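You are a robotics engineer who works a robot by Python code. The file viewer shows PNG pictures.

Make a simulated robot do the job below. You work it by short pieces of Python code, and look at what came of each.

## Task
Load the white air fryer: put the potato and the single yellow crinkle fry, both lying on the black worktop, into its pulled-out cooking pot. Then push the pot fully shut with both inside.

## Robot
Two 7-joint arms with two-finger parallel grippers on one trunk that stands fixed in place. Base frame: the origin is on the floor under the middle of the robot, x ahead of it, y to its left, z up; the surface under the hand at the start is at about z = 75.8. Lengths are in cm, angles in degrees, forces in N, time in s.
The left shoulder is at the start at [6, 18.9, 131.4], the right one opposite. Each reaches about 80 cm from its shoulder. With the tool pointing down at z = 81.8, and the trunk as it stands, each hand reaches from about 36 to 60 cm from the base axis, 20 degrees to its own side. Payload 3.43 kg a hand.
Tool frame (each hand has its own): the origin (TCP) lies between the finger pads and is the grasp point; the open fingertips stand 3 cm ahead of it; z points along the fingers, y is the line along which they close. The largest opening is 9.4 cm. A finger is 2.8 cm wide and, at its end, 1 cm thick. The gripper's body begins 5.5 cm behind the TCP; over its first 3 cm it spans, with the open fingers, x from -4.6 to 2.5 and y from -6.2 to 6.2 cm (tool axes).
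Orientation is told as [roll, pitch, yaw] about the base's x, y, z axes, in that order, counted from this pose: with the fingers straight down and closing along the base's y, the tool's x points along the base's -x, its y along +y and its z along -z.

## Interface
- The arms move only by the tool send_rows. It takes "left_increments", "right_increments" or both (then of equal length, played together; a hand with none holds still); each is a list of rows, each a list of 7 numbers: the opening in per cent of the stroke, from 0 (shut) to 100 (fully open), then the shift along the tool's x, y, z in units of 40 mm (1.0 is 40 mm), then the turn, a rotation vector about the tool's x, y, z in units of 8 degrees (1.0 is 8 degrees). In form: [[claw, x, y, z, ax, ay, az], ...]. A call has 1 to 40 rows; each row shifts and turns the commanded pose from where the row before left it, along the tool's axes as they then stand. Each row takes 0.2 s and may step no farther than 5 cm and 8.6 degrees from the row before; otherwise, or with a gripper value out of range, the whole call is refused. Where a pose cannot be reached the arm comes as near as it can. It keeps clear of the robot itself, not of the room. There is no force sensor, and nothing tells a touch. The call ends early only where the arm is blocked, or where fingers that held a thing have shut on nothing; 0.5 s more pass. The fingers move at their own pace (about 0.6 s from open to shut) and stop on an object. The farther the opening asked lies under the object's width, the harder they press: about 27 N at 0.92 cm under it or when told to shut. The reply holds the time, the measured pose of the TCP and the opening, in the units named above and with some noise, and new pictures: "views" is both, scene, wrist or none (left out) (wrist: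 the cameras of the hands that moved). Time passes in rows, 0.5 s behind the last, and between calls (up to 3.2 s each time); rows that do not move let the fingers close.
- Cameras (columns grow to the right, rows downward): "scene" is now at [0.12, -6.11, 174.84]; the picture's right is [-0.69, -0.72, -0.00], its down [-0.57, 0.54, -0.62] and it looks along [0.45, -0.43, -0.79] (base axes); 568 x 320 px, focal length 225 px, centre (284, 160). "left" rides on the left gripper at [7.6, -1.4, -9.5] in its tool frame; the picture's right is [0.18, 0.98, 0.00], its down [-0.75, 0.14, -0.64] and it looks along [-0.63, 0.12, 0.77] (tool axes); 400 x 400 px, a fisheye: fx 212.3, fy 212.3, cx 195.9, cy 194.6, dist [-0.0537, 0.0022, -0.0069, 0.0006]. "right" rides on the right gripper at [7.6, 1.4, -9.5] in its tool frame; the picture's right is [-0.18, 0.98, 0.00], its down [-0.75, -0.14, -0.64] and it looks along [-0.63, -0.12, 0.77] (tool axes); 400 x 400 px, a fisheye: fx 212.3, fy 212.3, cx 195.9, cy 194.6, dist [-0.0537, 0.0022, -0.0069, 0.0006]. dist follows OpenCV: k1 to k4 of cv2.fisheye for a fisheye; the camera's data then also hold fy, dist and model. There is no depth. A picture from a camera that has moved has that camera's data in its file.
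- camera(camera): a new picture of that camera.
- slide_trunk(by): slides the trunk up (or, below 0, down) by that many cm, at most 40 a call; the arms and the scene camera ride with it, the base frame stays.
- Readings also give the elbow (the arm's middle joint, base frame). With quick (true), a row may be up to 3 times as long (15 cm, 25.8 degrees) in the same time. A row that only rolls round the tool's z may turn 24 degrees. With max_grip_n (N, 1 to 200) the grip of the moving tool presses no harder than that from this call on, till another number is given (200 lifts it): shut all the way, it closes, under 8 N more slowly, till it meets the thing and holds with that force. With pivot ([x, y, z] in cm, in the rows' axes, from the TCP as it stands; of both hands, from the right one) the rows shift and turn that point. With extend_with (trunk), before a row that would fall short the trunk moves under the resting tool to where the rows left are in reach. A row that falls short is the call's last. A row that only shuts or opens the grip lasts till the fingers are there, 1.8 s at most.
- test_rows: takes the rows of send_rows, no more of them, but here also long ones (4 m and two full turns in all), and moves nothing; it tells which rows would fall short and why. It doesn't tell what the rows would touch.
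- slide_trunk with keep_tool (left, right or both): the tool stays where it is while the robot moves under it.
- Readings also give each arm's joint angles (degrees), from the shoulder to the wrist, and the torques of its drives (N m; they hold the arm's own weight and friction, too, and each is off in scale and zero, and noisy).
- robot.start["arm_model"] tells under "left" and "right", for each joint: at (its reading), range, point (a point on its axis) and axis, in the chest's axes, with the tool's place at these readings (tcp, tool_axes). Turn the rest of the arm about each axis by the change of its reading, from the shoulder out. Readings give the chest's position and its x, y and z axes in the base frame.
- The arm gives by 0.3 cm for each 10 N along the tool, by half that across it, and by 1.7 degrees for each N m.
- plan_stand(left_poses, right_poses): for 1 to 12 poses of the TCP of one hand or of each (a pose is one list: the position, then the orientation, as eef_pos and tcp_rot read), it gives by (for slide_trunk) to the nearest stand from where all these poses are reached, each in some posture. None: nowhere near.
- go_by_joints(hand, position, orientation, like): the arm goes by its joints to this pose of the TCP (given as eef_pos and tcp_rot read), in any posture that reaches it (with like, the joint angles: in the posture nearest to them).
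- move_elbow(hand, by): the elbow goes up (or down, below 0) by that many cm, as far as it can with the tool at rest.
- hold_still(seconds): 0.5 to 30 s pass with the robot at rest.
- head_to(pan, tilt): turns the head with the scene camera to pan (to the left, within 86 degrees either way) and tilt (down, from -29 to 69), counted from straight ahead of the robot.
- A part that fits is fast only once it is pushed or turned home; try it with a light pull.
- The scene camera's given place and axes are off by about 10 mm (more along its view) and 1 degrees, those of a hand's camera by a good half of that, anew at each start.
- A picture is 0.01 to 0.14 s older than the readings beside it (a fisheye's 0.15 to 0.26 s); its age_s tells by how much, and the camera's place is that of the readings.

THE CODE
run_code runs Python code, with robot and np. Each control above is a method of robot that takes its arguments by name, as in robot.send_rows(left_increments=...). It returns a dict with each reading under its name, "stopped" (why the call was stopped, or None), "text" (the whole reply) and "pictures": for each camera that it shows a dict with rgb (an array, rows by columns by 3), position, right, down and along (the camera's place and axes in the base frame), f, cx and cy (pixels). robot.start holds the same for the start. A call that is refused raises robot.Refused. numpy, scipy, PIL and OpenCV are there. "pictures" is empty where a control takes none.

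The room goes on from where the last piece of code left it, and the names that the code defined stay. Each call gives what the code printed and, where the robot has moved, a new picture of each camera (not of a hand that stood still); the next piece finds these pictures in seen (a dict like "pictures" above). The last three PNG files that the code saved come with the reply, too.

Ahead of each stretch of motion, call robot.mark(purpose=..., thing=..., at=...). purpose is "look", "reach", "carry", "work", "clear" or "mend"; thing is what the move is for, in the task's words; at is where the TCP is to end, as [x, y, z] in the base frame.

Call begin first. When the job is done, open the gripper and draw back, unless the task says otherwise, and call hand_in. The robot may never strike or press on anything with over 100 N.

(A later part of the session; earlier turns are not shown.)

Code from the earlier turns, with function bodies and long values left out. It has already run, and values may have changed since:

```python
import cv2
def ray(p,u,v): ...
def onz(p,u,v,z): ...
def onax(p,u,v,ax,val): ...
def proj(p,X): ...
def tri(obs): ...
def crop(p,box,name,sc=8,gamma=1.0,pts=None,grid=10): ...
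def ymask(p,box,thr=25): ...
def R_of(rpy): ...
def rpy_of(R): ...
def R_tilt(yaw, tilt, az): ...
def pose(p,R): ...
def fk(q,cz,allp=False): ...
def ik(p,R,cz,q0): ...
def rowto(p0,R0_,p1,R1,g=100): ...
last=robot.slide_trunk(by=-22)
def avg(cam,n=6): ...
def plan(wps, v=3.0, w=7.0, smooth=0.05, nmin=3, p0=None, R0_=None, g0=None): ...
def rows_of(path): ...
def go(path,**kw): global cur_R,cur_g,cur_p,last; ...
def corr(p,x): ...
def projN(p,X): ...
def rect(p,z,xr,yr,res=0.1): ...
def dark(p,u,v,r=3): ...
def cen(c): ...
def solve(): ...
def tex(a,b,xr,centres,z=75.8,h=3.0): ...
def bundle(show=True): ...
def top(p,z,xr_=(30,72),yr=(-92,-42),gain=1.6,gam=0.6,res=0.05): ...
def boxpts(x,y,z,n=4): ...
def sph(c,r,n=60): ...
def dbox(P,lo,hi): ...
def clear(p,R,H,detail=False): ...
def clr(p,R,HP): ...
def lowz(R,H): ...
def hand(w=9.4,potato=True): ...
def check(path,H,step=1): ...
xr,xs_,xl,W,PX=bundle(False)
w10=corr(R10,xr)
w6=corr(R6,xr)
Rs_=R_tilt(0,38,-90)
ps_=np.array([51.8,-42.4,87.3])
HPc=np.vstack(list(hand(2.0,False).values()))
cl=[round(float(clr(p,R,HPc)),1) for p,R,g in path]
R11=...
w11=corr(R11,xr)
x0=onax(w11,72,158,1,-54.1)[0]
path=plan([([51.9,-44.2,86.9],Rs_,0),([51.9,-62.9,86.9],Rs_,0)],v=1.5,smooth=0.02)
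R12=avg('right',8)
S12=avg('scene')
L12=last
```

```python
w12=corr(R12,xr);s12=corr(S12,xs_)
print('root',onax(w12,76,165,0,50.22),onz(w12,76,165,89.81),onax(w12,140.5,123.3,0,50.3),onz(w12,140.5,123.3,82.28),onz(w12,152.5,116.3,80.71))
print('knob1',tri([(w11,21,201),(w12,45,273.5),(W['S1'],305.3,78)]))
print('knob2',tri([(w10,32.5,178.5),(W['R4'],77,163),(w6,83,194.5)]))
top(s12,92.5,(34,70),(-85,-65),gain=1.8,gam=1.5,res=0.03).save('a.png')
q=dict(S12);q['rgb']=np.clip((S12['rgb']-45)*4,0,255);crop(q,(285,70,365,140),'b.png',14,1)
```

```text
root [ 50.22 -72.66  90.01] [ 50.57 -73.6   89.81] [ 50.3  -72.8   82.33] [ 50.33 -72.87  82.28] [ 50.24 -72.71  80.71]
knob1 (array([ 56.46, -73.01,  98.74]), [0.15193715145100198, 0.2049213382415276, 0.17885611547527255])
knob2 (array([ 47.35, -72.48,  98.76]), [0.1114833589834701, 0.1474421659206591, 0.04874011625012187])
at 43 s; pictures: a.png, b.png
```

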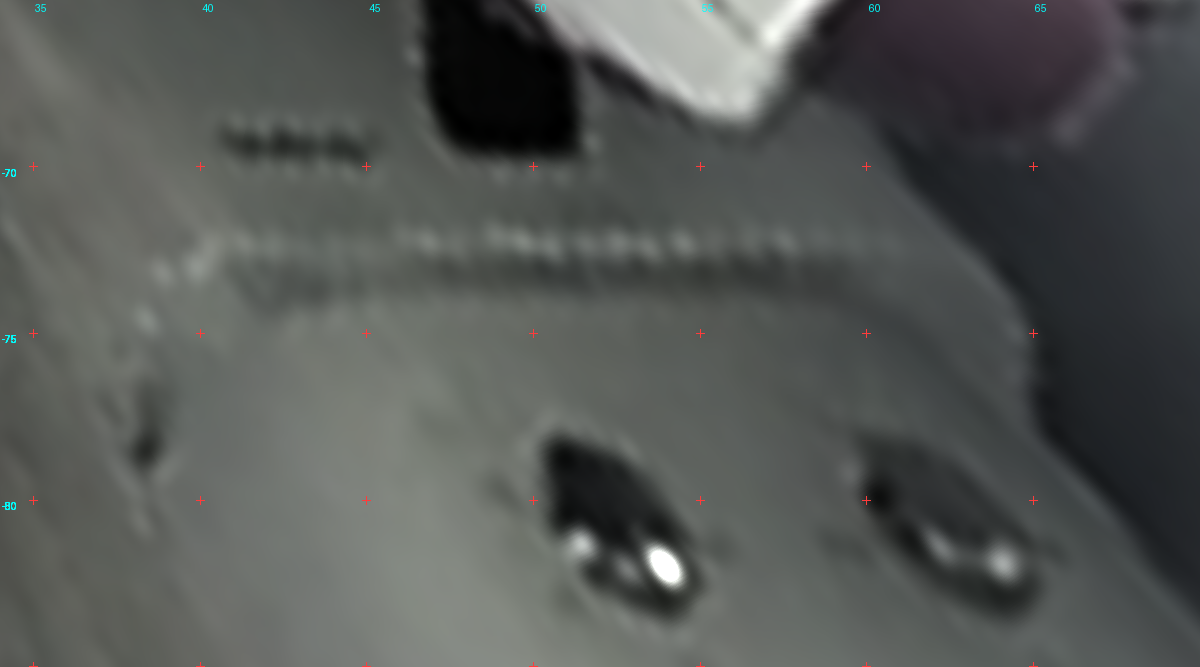

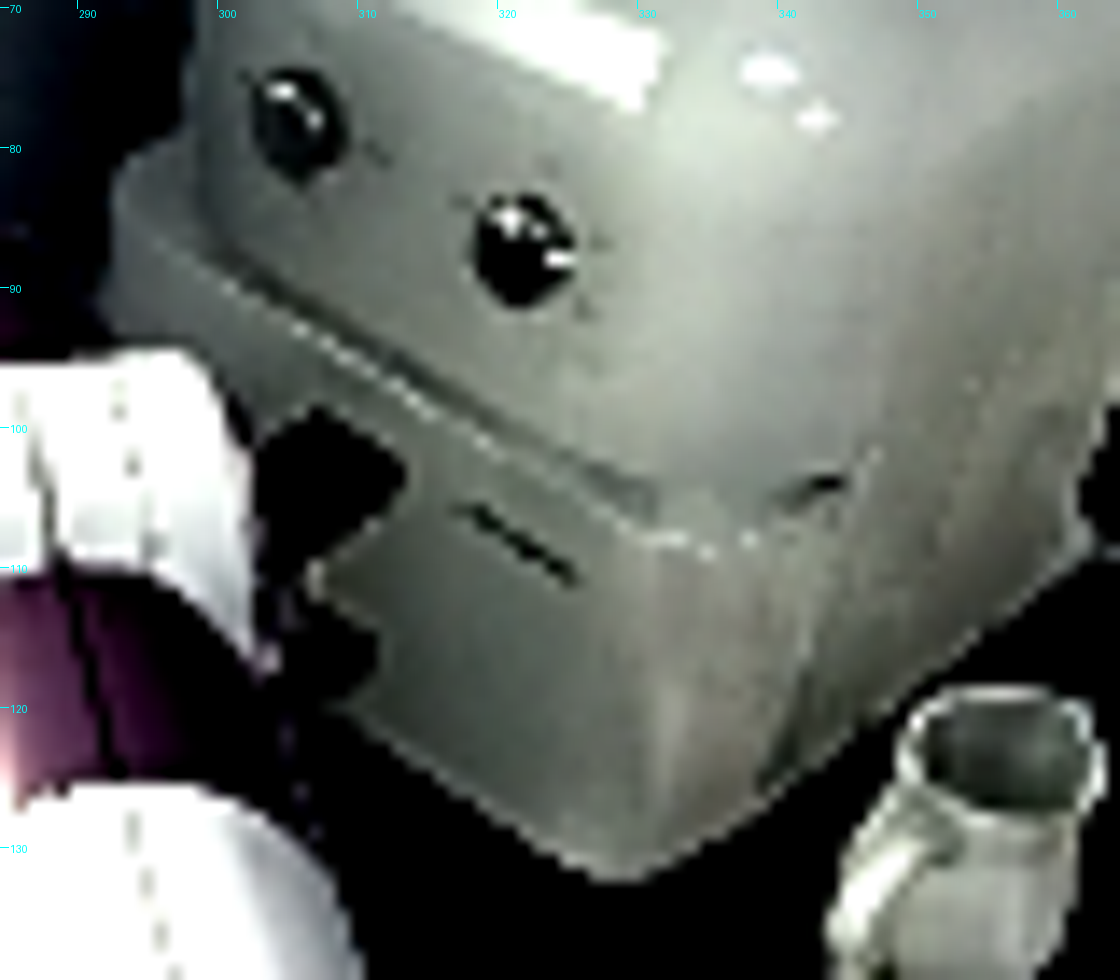

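```python
def force(L,Lref):
    q=np.array(L['right_joint angles']);cz=L['chest position'][2];J=[]
    tip=lambda q:(lambda p,R:p+R@[0,-.8,2.8])(*fk(q,cz))
    for i in range(7):
        d=np.zeros(7);d[i]=.01;J.append((tip(q+d)-tip(q))/np.radians(.01)/100)
    return np.linalg.lstsq(np.array(J),np.array(L['right_joint torques'])-Lref['right_joint torques'],rcond=None)[0]
go(plan([([51.9,-63.7,86.9],Rs_,0)],v=0.6))
print('force',force(last,L12))
R13=avg('right',8);S13=avg('scene');L13=last
crop(R13,(0,60,220,320),'a.png',4,0.6,grid=20)
q=dict(S13);q['rgb']=np.clip((S13['rgb']-45)*4,0,255);crop(q,(285,70,365,140),'b.png',14,1)
```

```text
4 rows; stopped None pos [ 52.02 -63.55  87.05] err [0.12 0.15 0.15] roterr [-0.1 -0.   0.2] w 0.0
  q [34.9, 70.1, 6.8, 46.0, -47.3, 43.5, -3.6] tau [-0.1, -19.39, -10.98, -4.89, -0.61, -0.2, -0.02] chest [0.11, -0.26, 109.42]
force [-0.08  0.37 -0.83]
at 45 s; pictures: scene, right, a.png, b.png
```

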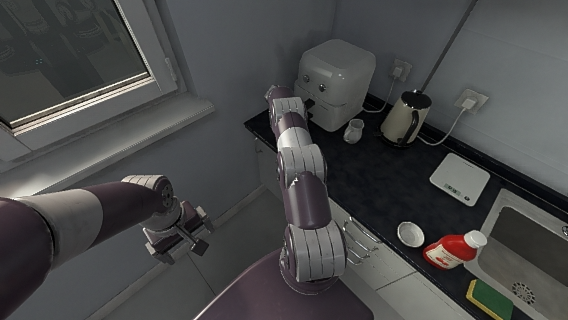

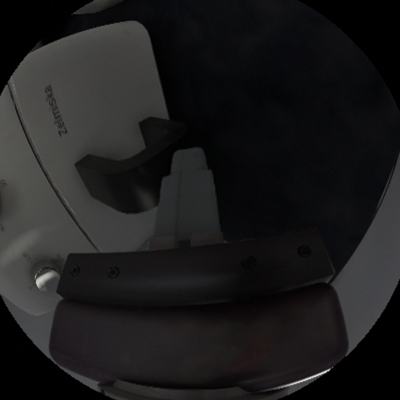

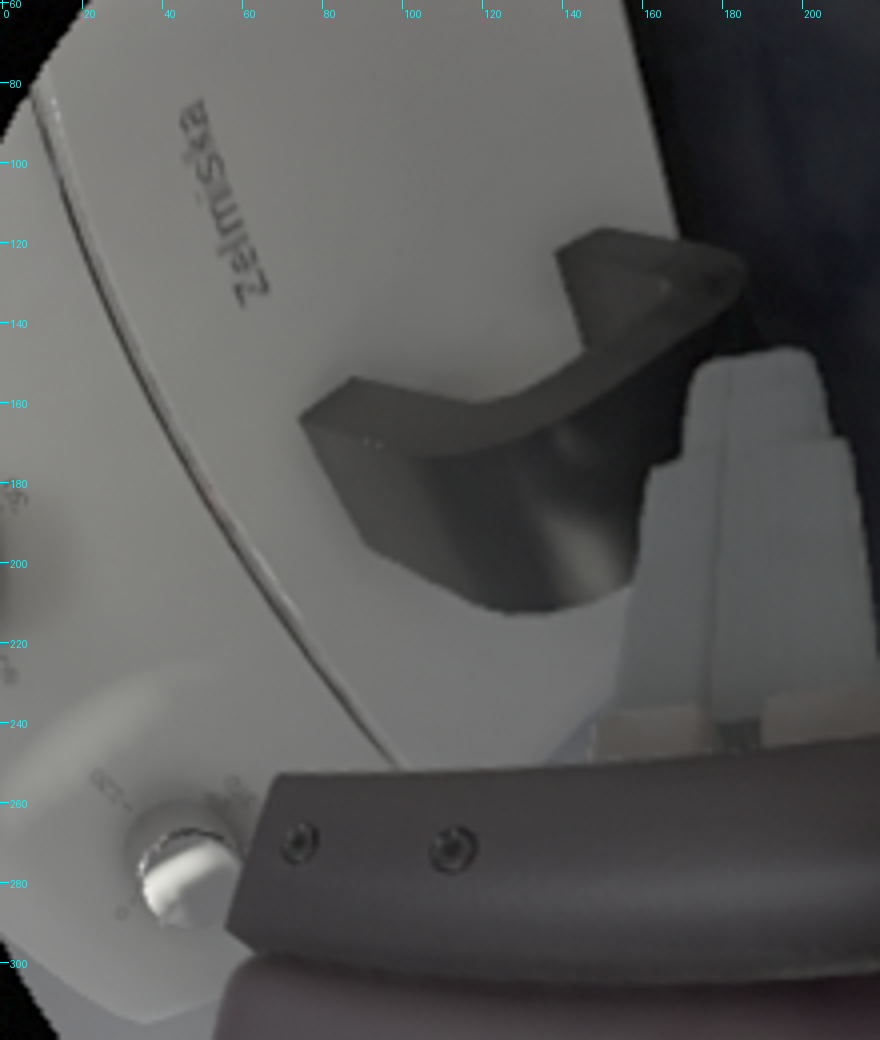

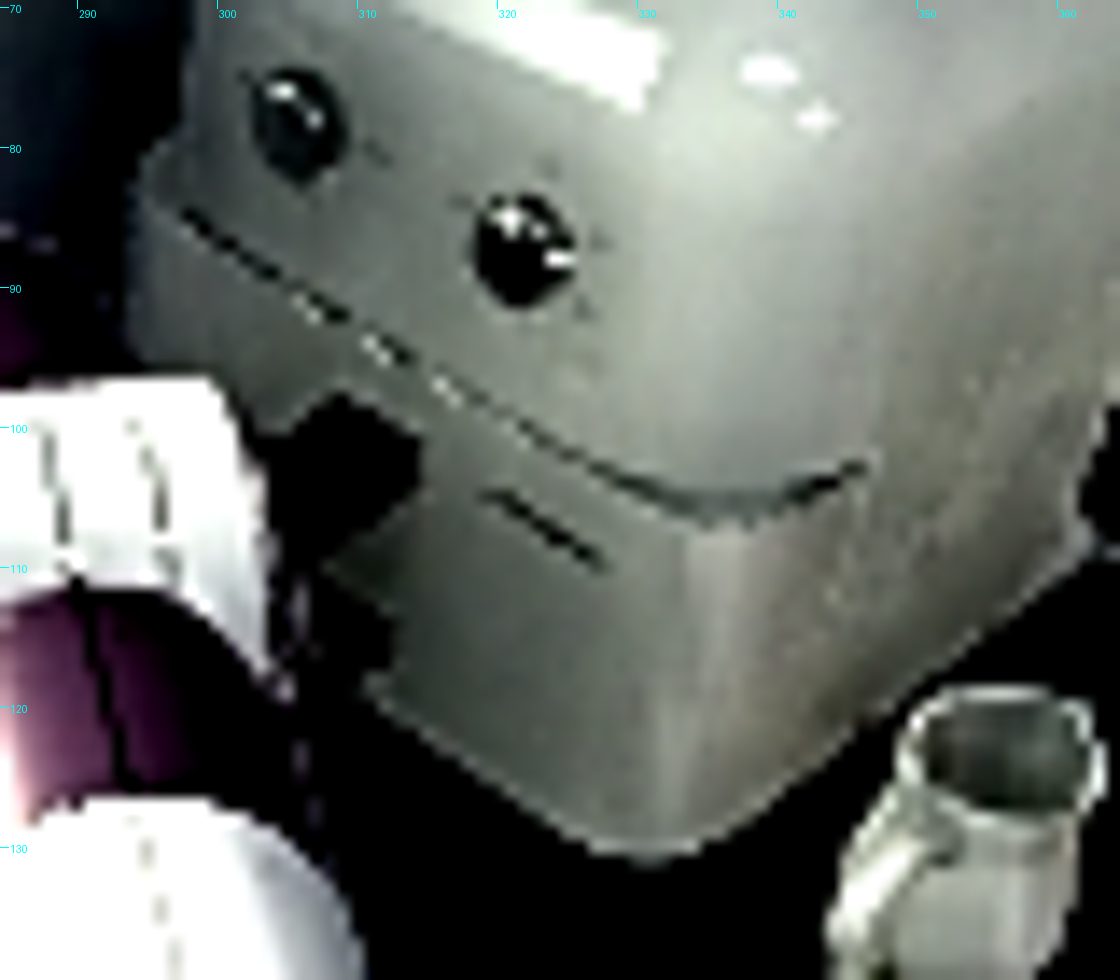

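```python
w13=corr(R13,xr)
print('root',onax(w13,74,164,0,50.22),onax(w13,138,122.6,0,50.3),onz(w13,138,122.6,82.28),onz(w13,149.7,115.8,80.71))
def shift(a,b,box):
    A=np.float32(a['rgb'].mean(-1));B=np.float32(b['rgb'].mean(-1))
    Wm=np.array([[1,0,box[0]],[0,1,box[1]]],np.float32)
    _,Wm=cv2.findTransformECC(A[box[1]:box[3],box[0]:box[2]].copy(),B,Wm,cv2.MOTION_TRANSLATION,(3,200,1e-6),None,3)
    return Wm[:,2]-box[:2]
print('handle shift in hand cam',shift(R12,R13,(130,108,195,142)),'per cm',proj(w12,[50.2,-68,82])-proj(w12,[50.2,-67,82]))
print('pot shift in scene',shift(S12,S13,(314,122,337,138)),'body',shift(S12,S13,(300,72,328,93)),'per cm',proj(s12,[40,-74,78.5])-proj(s12,[40,-73,78.5]))
```

```text
root [ 50.22 -73.97  89.95] [ 50.3  -74.14  82.13] [ 50.22 -73.91  82.28] [ 50.15 -73.81  80.71]
handle shift in hand cam [-2.35 -0.34] per cm [-9.03 -0.99]
pot shift in scene [ 1.78 -1.21] body [ 0.01 -0.01] per cm [ 1.35 -1.03]
at 45 s; pictures: none, as the robot has not moved
```

```python
robot.mark(purpose="work",thing="cooking pot",at=[51.9,-64.6,86.9])
go(plan([([51.9,-64.65,86.9],Rs_,0)],v=0.5))
print('force',force(last,L13))
R14=avg('right',8);S14=avg('scene');L14=last
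print('handle shift in hand cam',shift(R13,R14,(130,108,195,142)))
print('pot shift in scene',shift(S13,S14,(316,121,339,137)),'body',shift(S13,S14,(302,72,328,86)))
crop(R14,(0,60,220,320),'a.png',4,0.6,grid=20)
q=dict(S14);q['rgb']=np.clip((S14['rgb']-45)*4,0,255);crop(q,(285,70,365,140),'b.png',14,1)
```

```text
4 rows; stopped None pos [ 52.07 -64.11  87.29] err [0.17 0.54 0.39] roterr [0.1 0.1 0.1] w 0.0
  q [35.5, 71.8, 5.3, 44.1, -45.4, 44.4, -6.3] tau [4.36, -20.75, -13.89, -7.56, -1.87, -0.79, -0.09] chest [0.22, -0.12, 109.47]
force [  3.05 -12.96  -0.97]
handle shift in hand cam [ 3.07 -0.03]
pot shift in scene [ 0.05 -0.03] body [0.11 0.05]
at 46 s; pictures: scene, right, a.png, b.png
```

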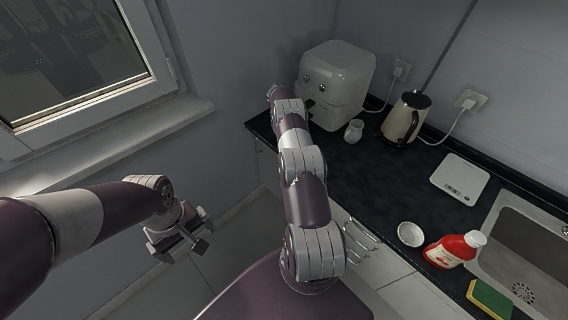

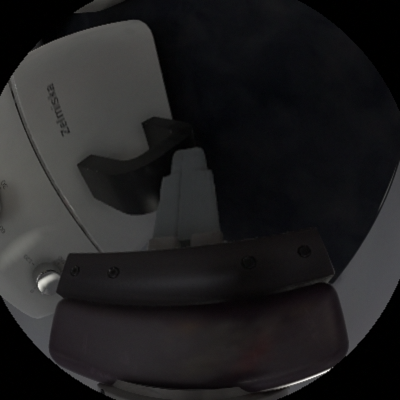

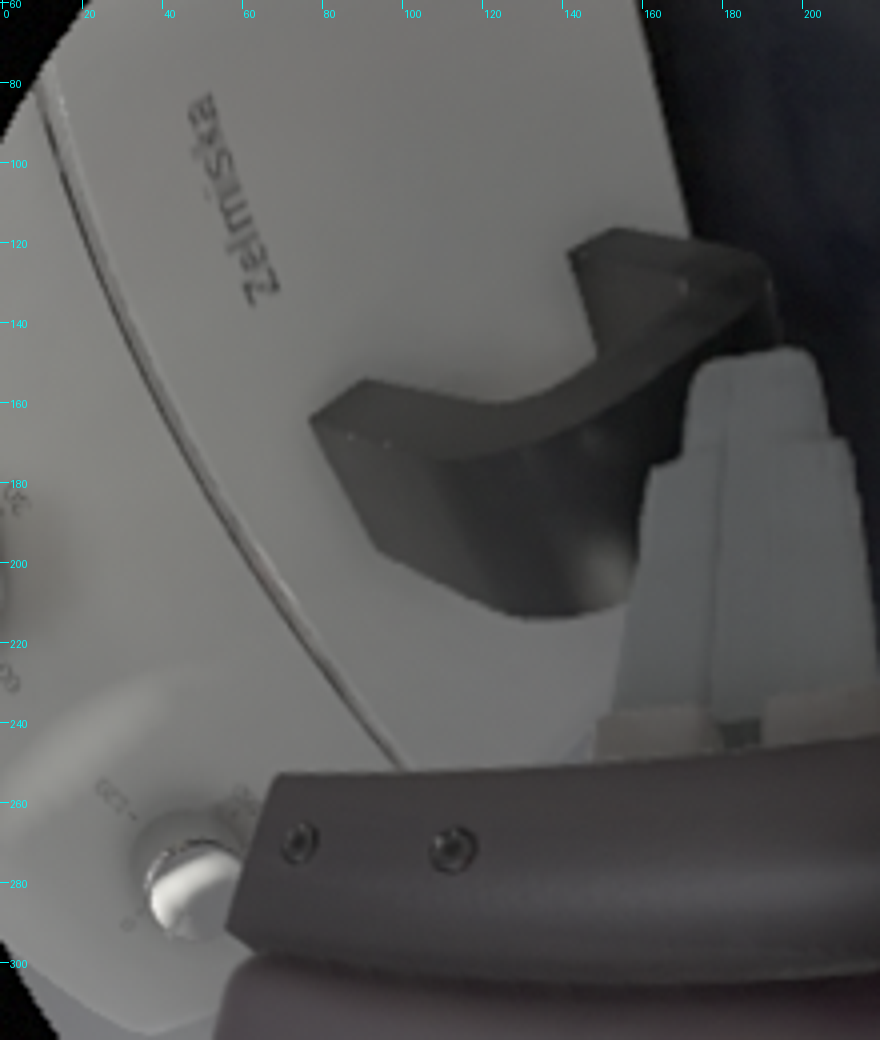

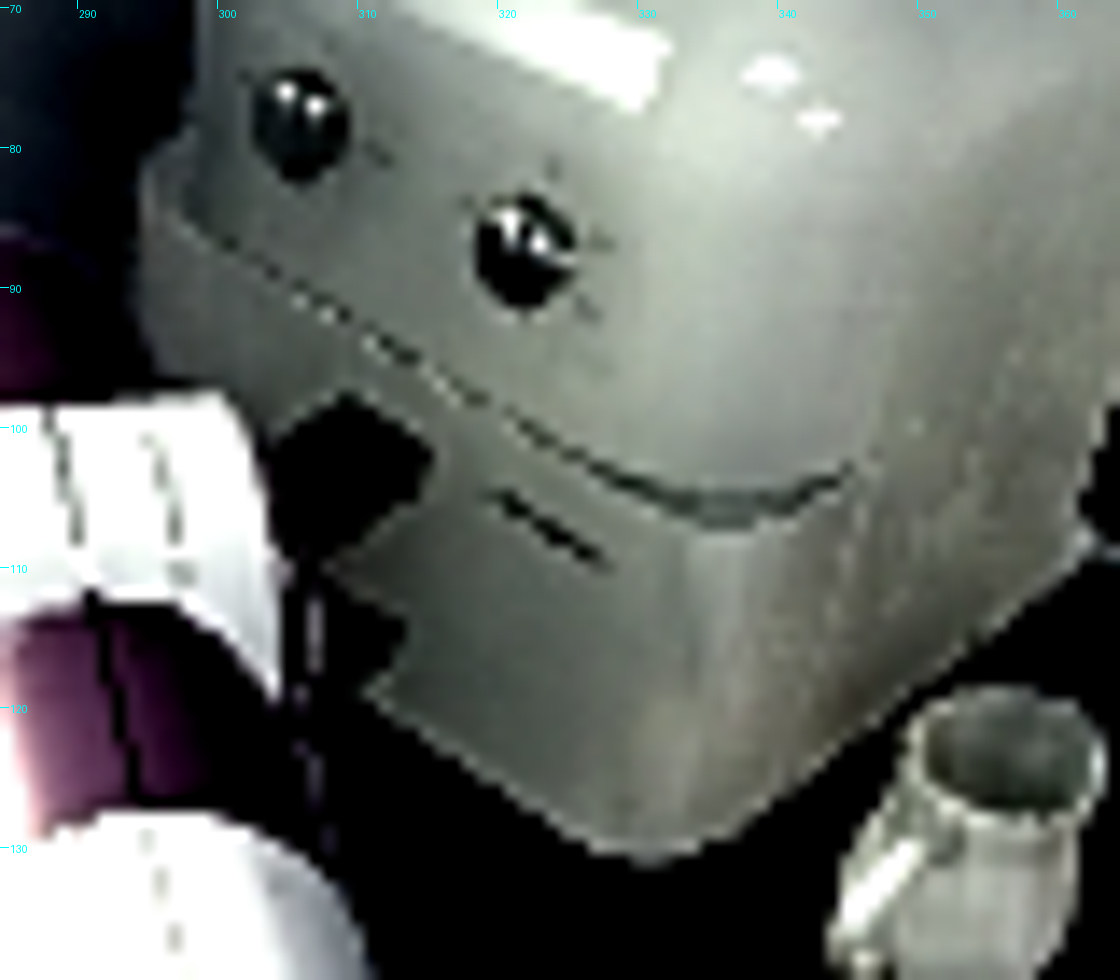

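```python
pe=[49,-48,96]
robot.mark(purpose="clear",thing="cooking pot",at=pe)
go(plan([([51.7,-60,88],Rs_,0),(pe,R_tilt(0,35,-85),100)],v=3.0))
R15=avg('right',6);S15=avg('scene')
print('pot shift in scene',shift(S14,S15,(316,121,339,137)),'body',shift(S14,S15,(302,72,328,86)))
crop(S15,(230,30,440,180),'a.png',5,0.6);crop(R15,(0,0,400,400),'b.png',2,0.6,grid=20)
```

```text
9 rows; stopped None pos [ 49.07 -47.76  96.24] err [0.07 0.24 0.24] roterr [-0.3  -0.14  0.28] w 9.4
  q [22.2, 31.9, 22.3, 79.9, -52.3, 40.4, 17.1] tau [0.16, -13.98, -10.54, -4.58, -0.4, 0.09, -0.04] chest [0.08, -0.09, 109.4]
pot shift in scene [-0.49 -0.15] body [0.07 0.  ]
at 48 s; pictures: scene, right, a.png, b.png
```

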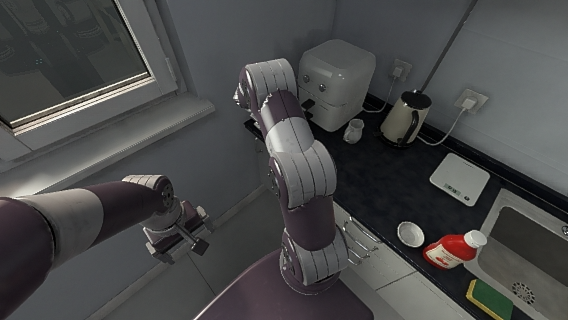

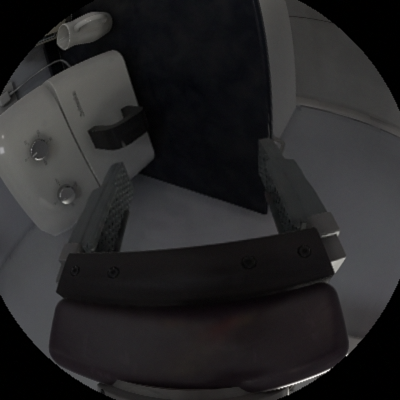

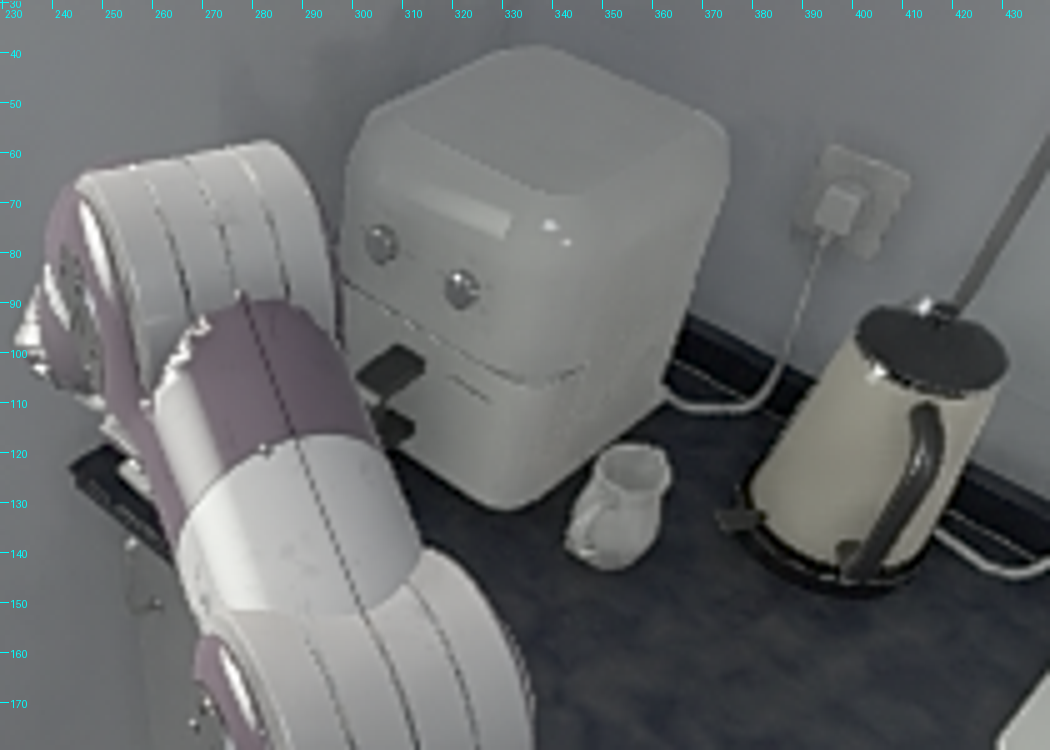

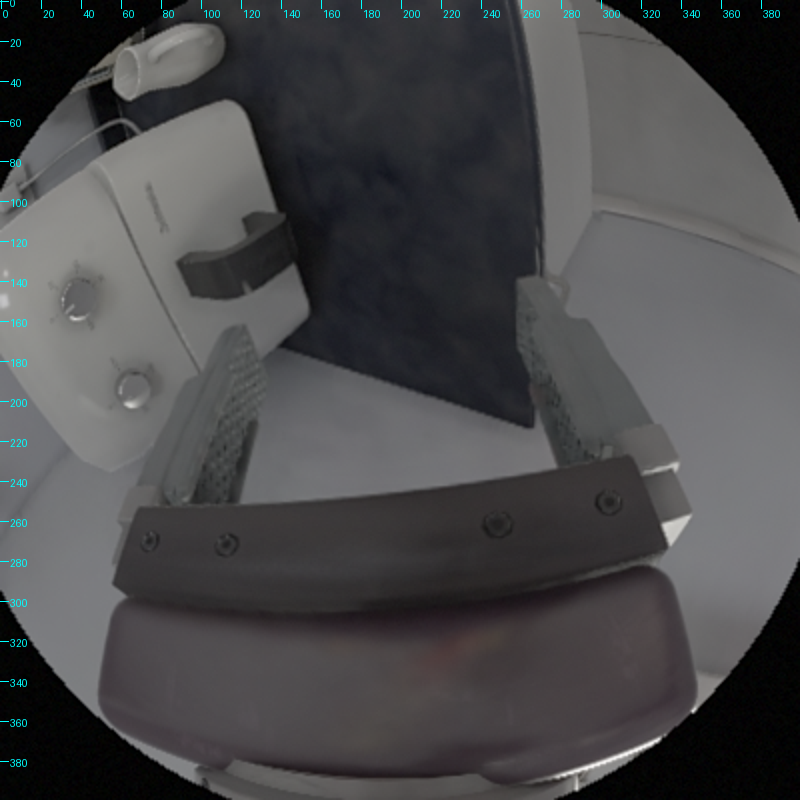

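```python
def hp(p):
    q=dict(p);I=np.log(np.float32(p['rgb'])+5);q['rgb']=I-cv2.GaussianBlur(I,(0,0),2);return q
for nm,b in (('logo',(317,102,331,113)),('lower edge',(318,122,341,136)),('jug',(342,117,366,144)),('top',(320,35,378,62))):
    print(nm,shift(hp(S14),hp(S15),b),shift(hp(S13),hp(S15),b))
w15=corr(R15,xr);print(onax(w15,87,130,2,89.85),onax(w15,120,108.5,2,82.28))
q=dict(S15);q['rgb']=np.clip((S15['rgb']-45)*4,0,255);crop(q,(285,70,365,140),'b.png',14,1)
```

```text
logo [0.11 0.17] [0.17 0.14]
lower edge [-0.15 -0.04] [-0.05 -0.02]
jug [-0.12 -0.16] [0.04 0.  ]
top [-0.15 -0.14] [0.   0.13]
[ 50.04 -73.73  89.85] [ 50.04 -73.69  82.28]
at 48 s; pictures: b.png
```

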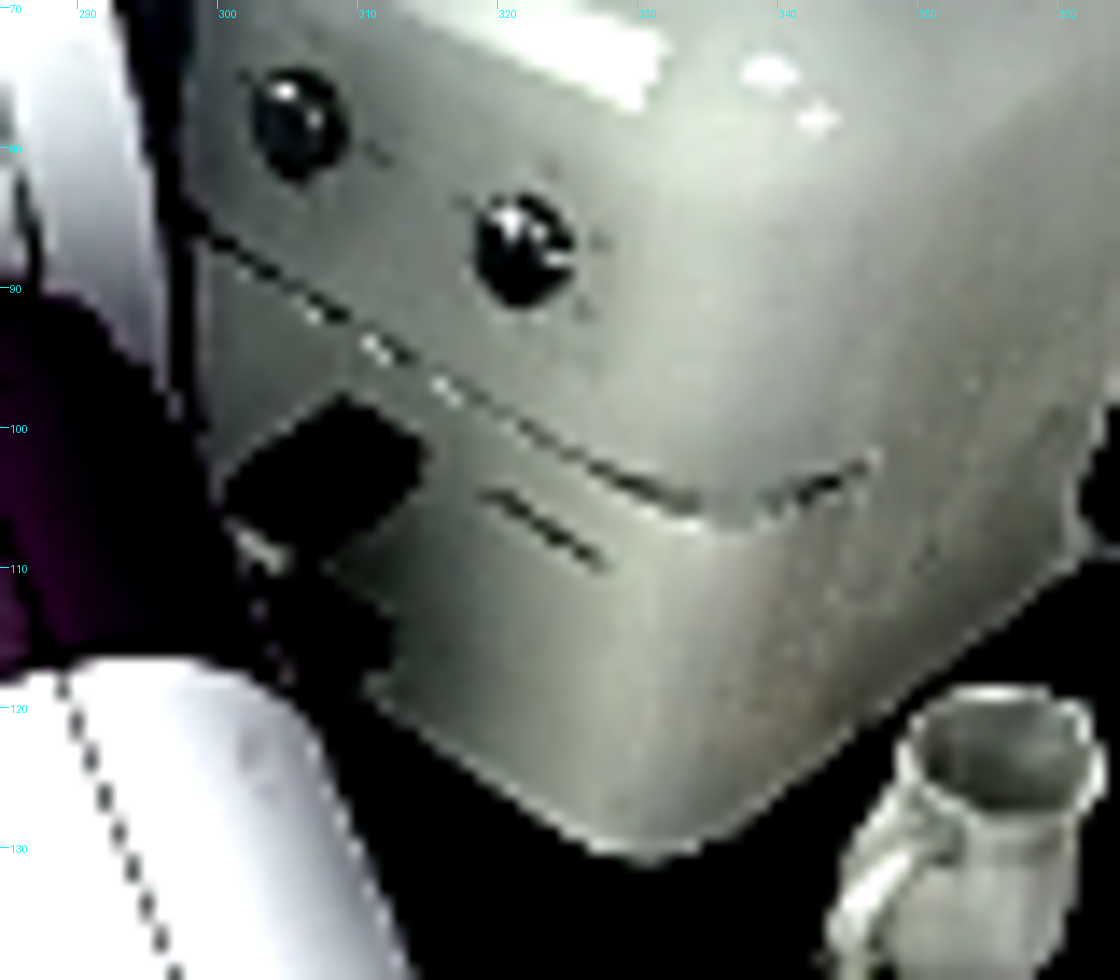

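Request:
hand_in()

```text
Handed in.
```

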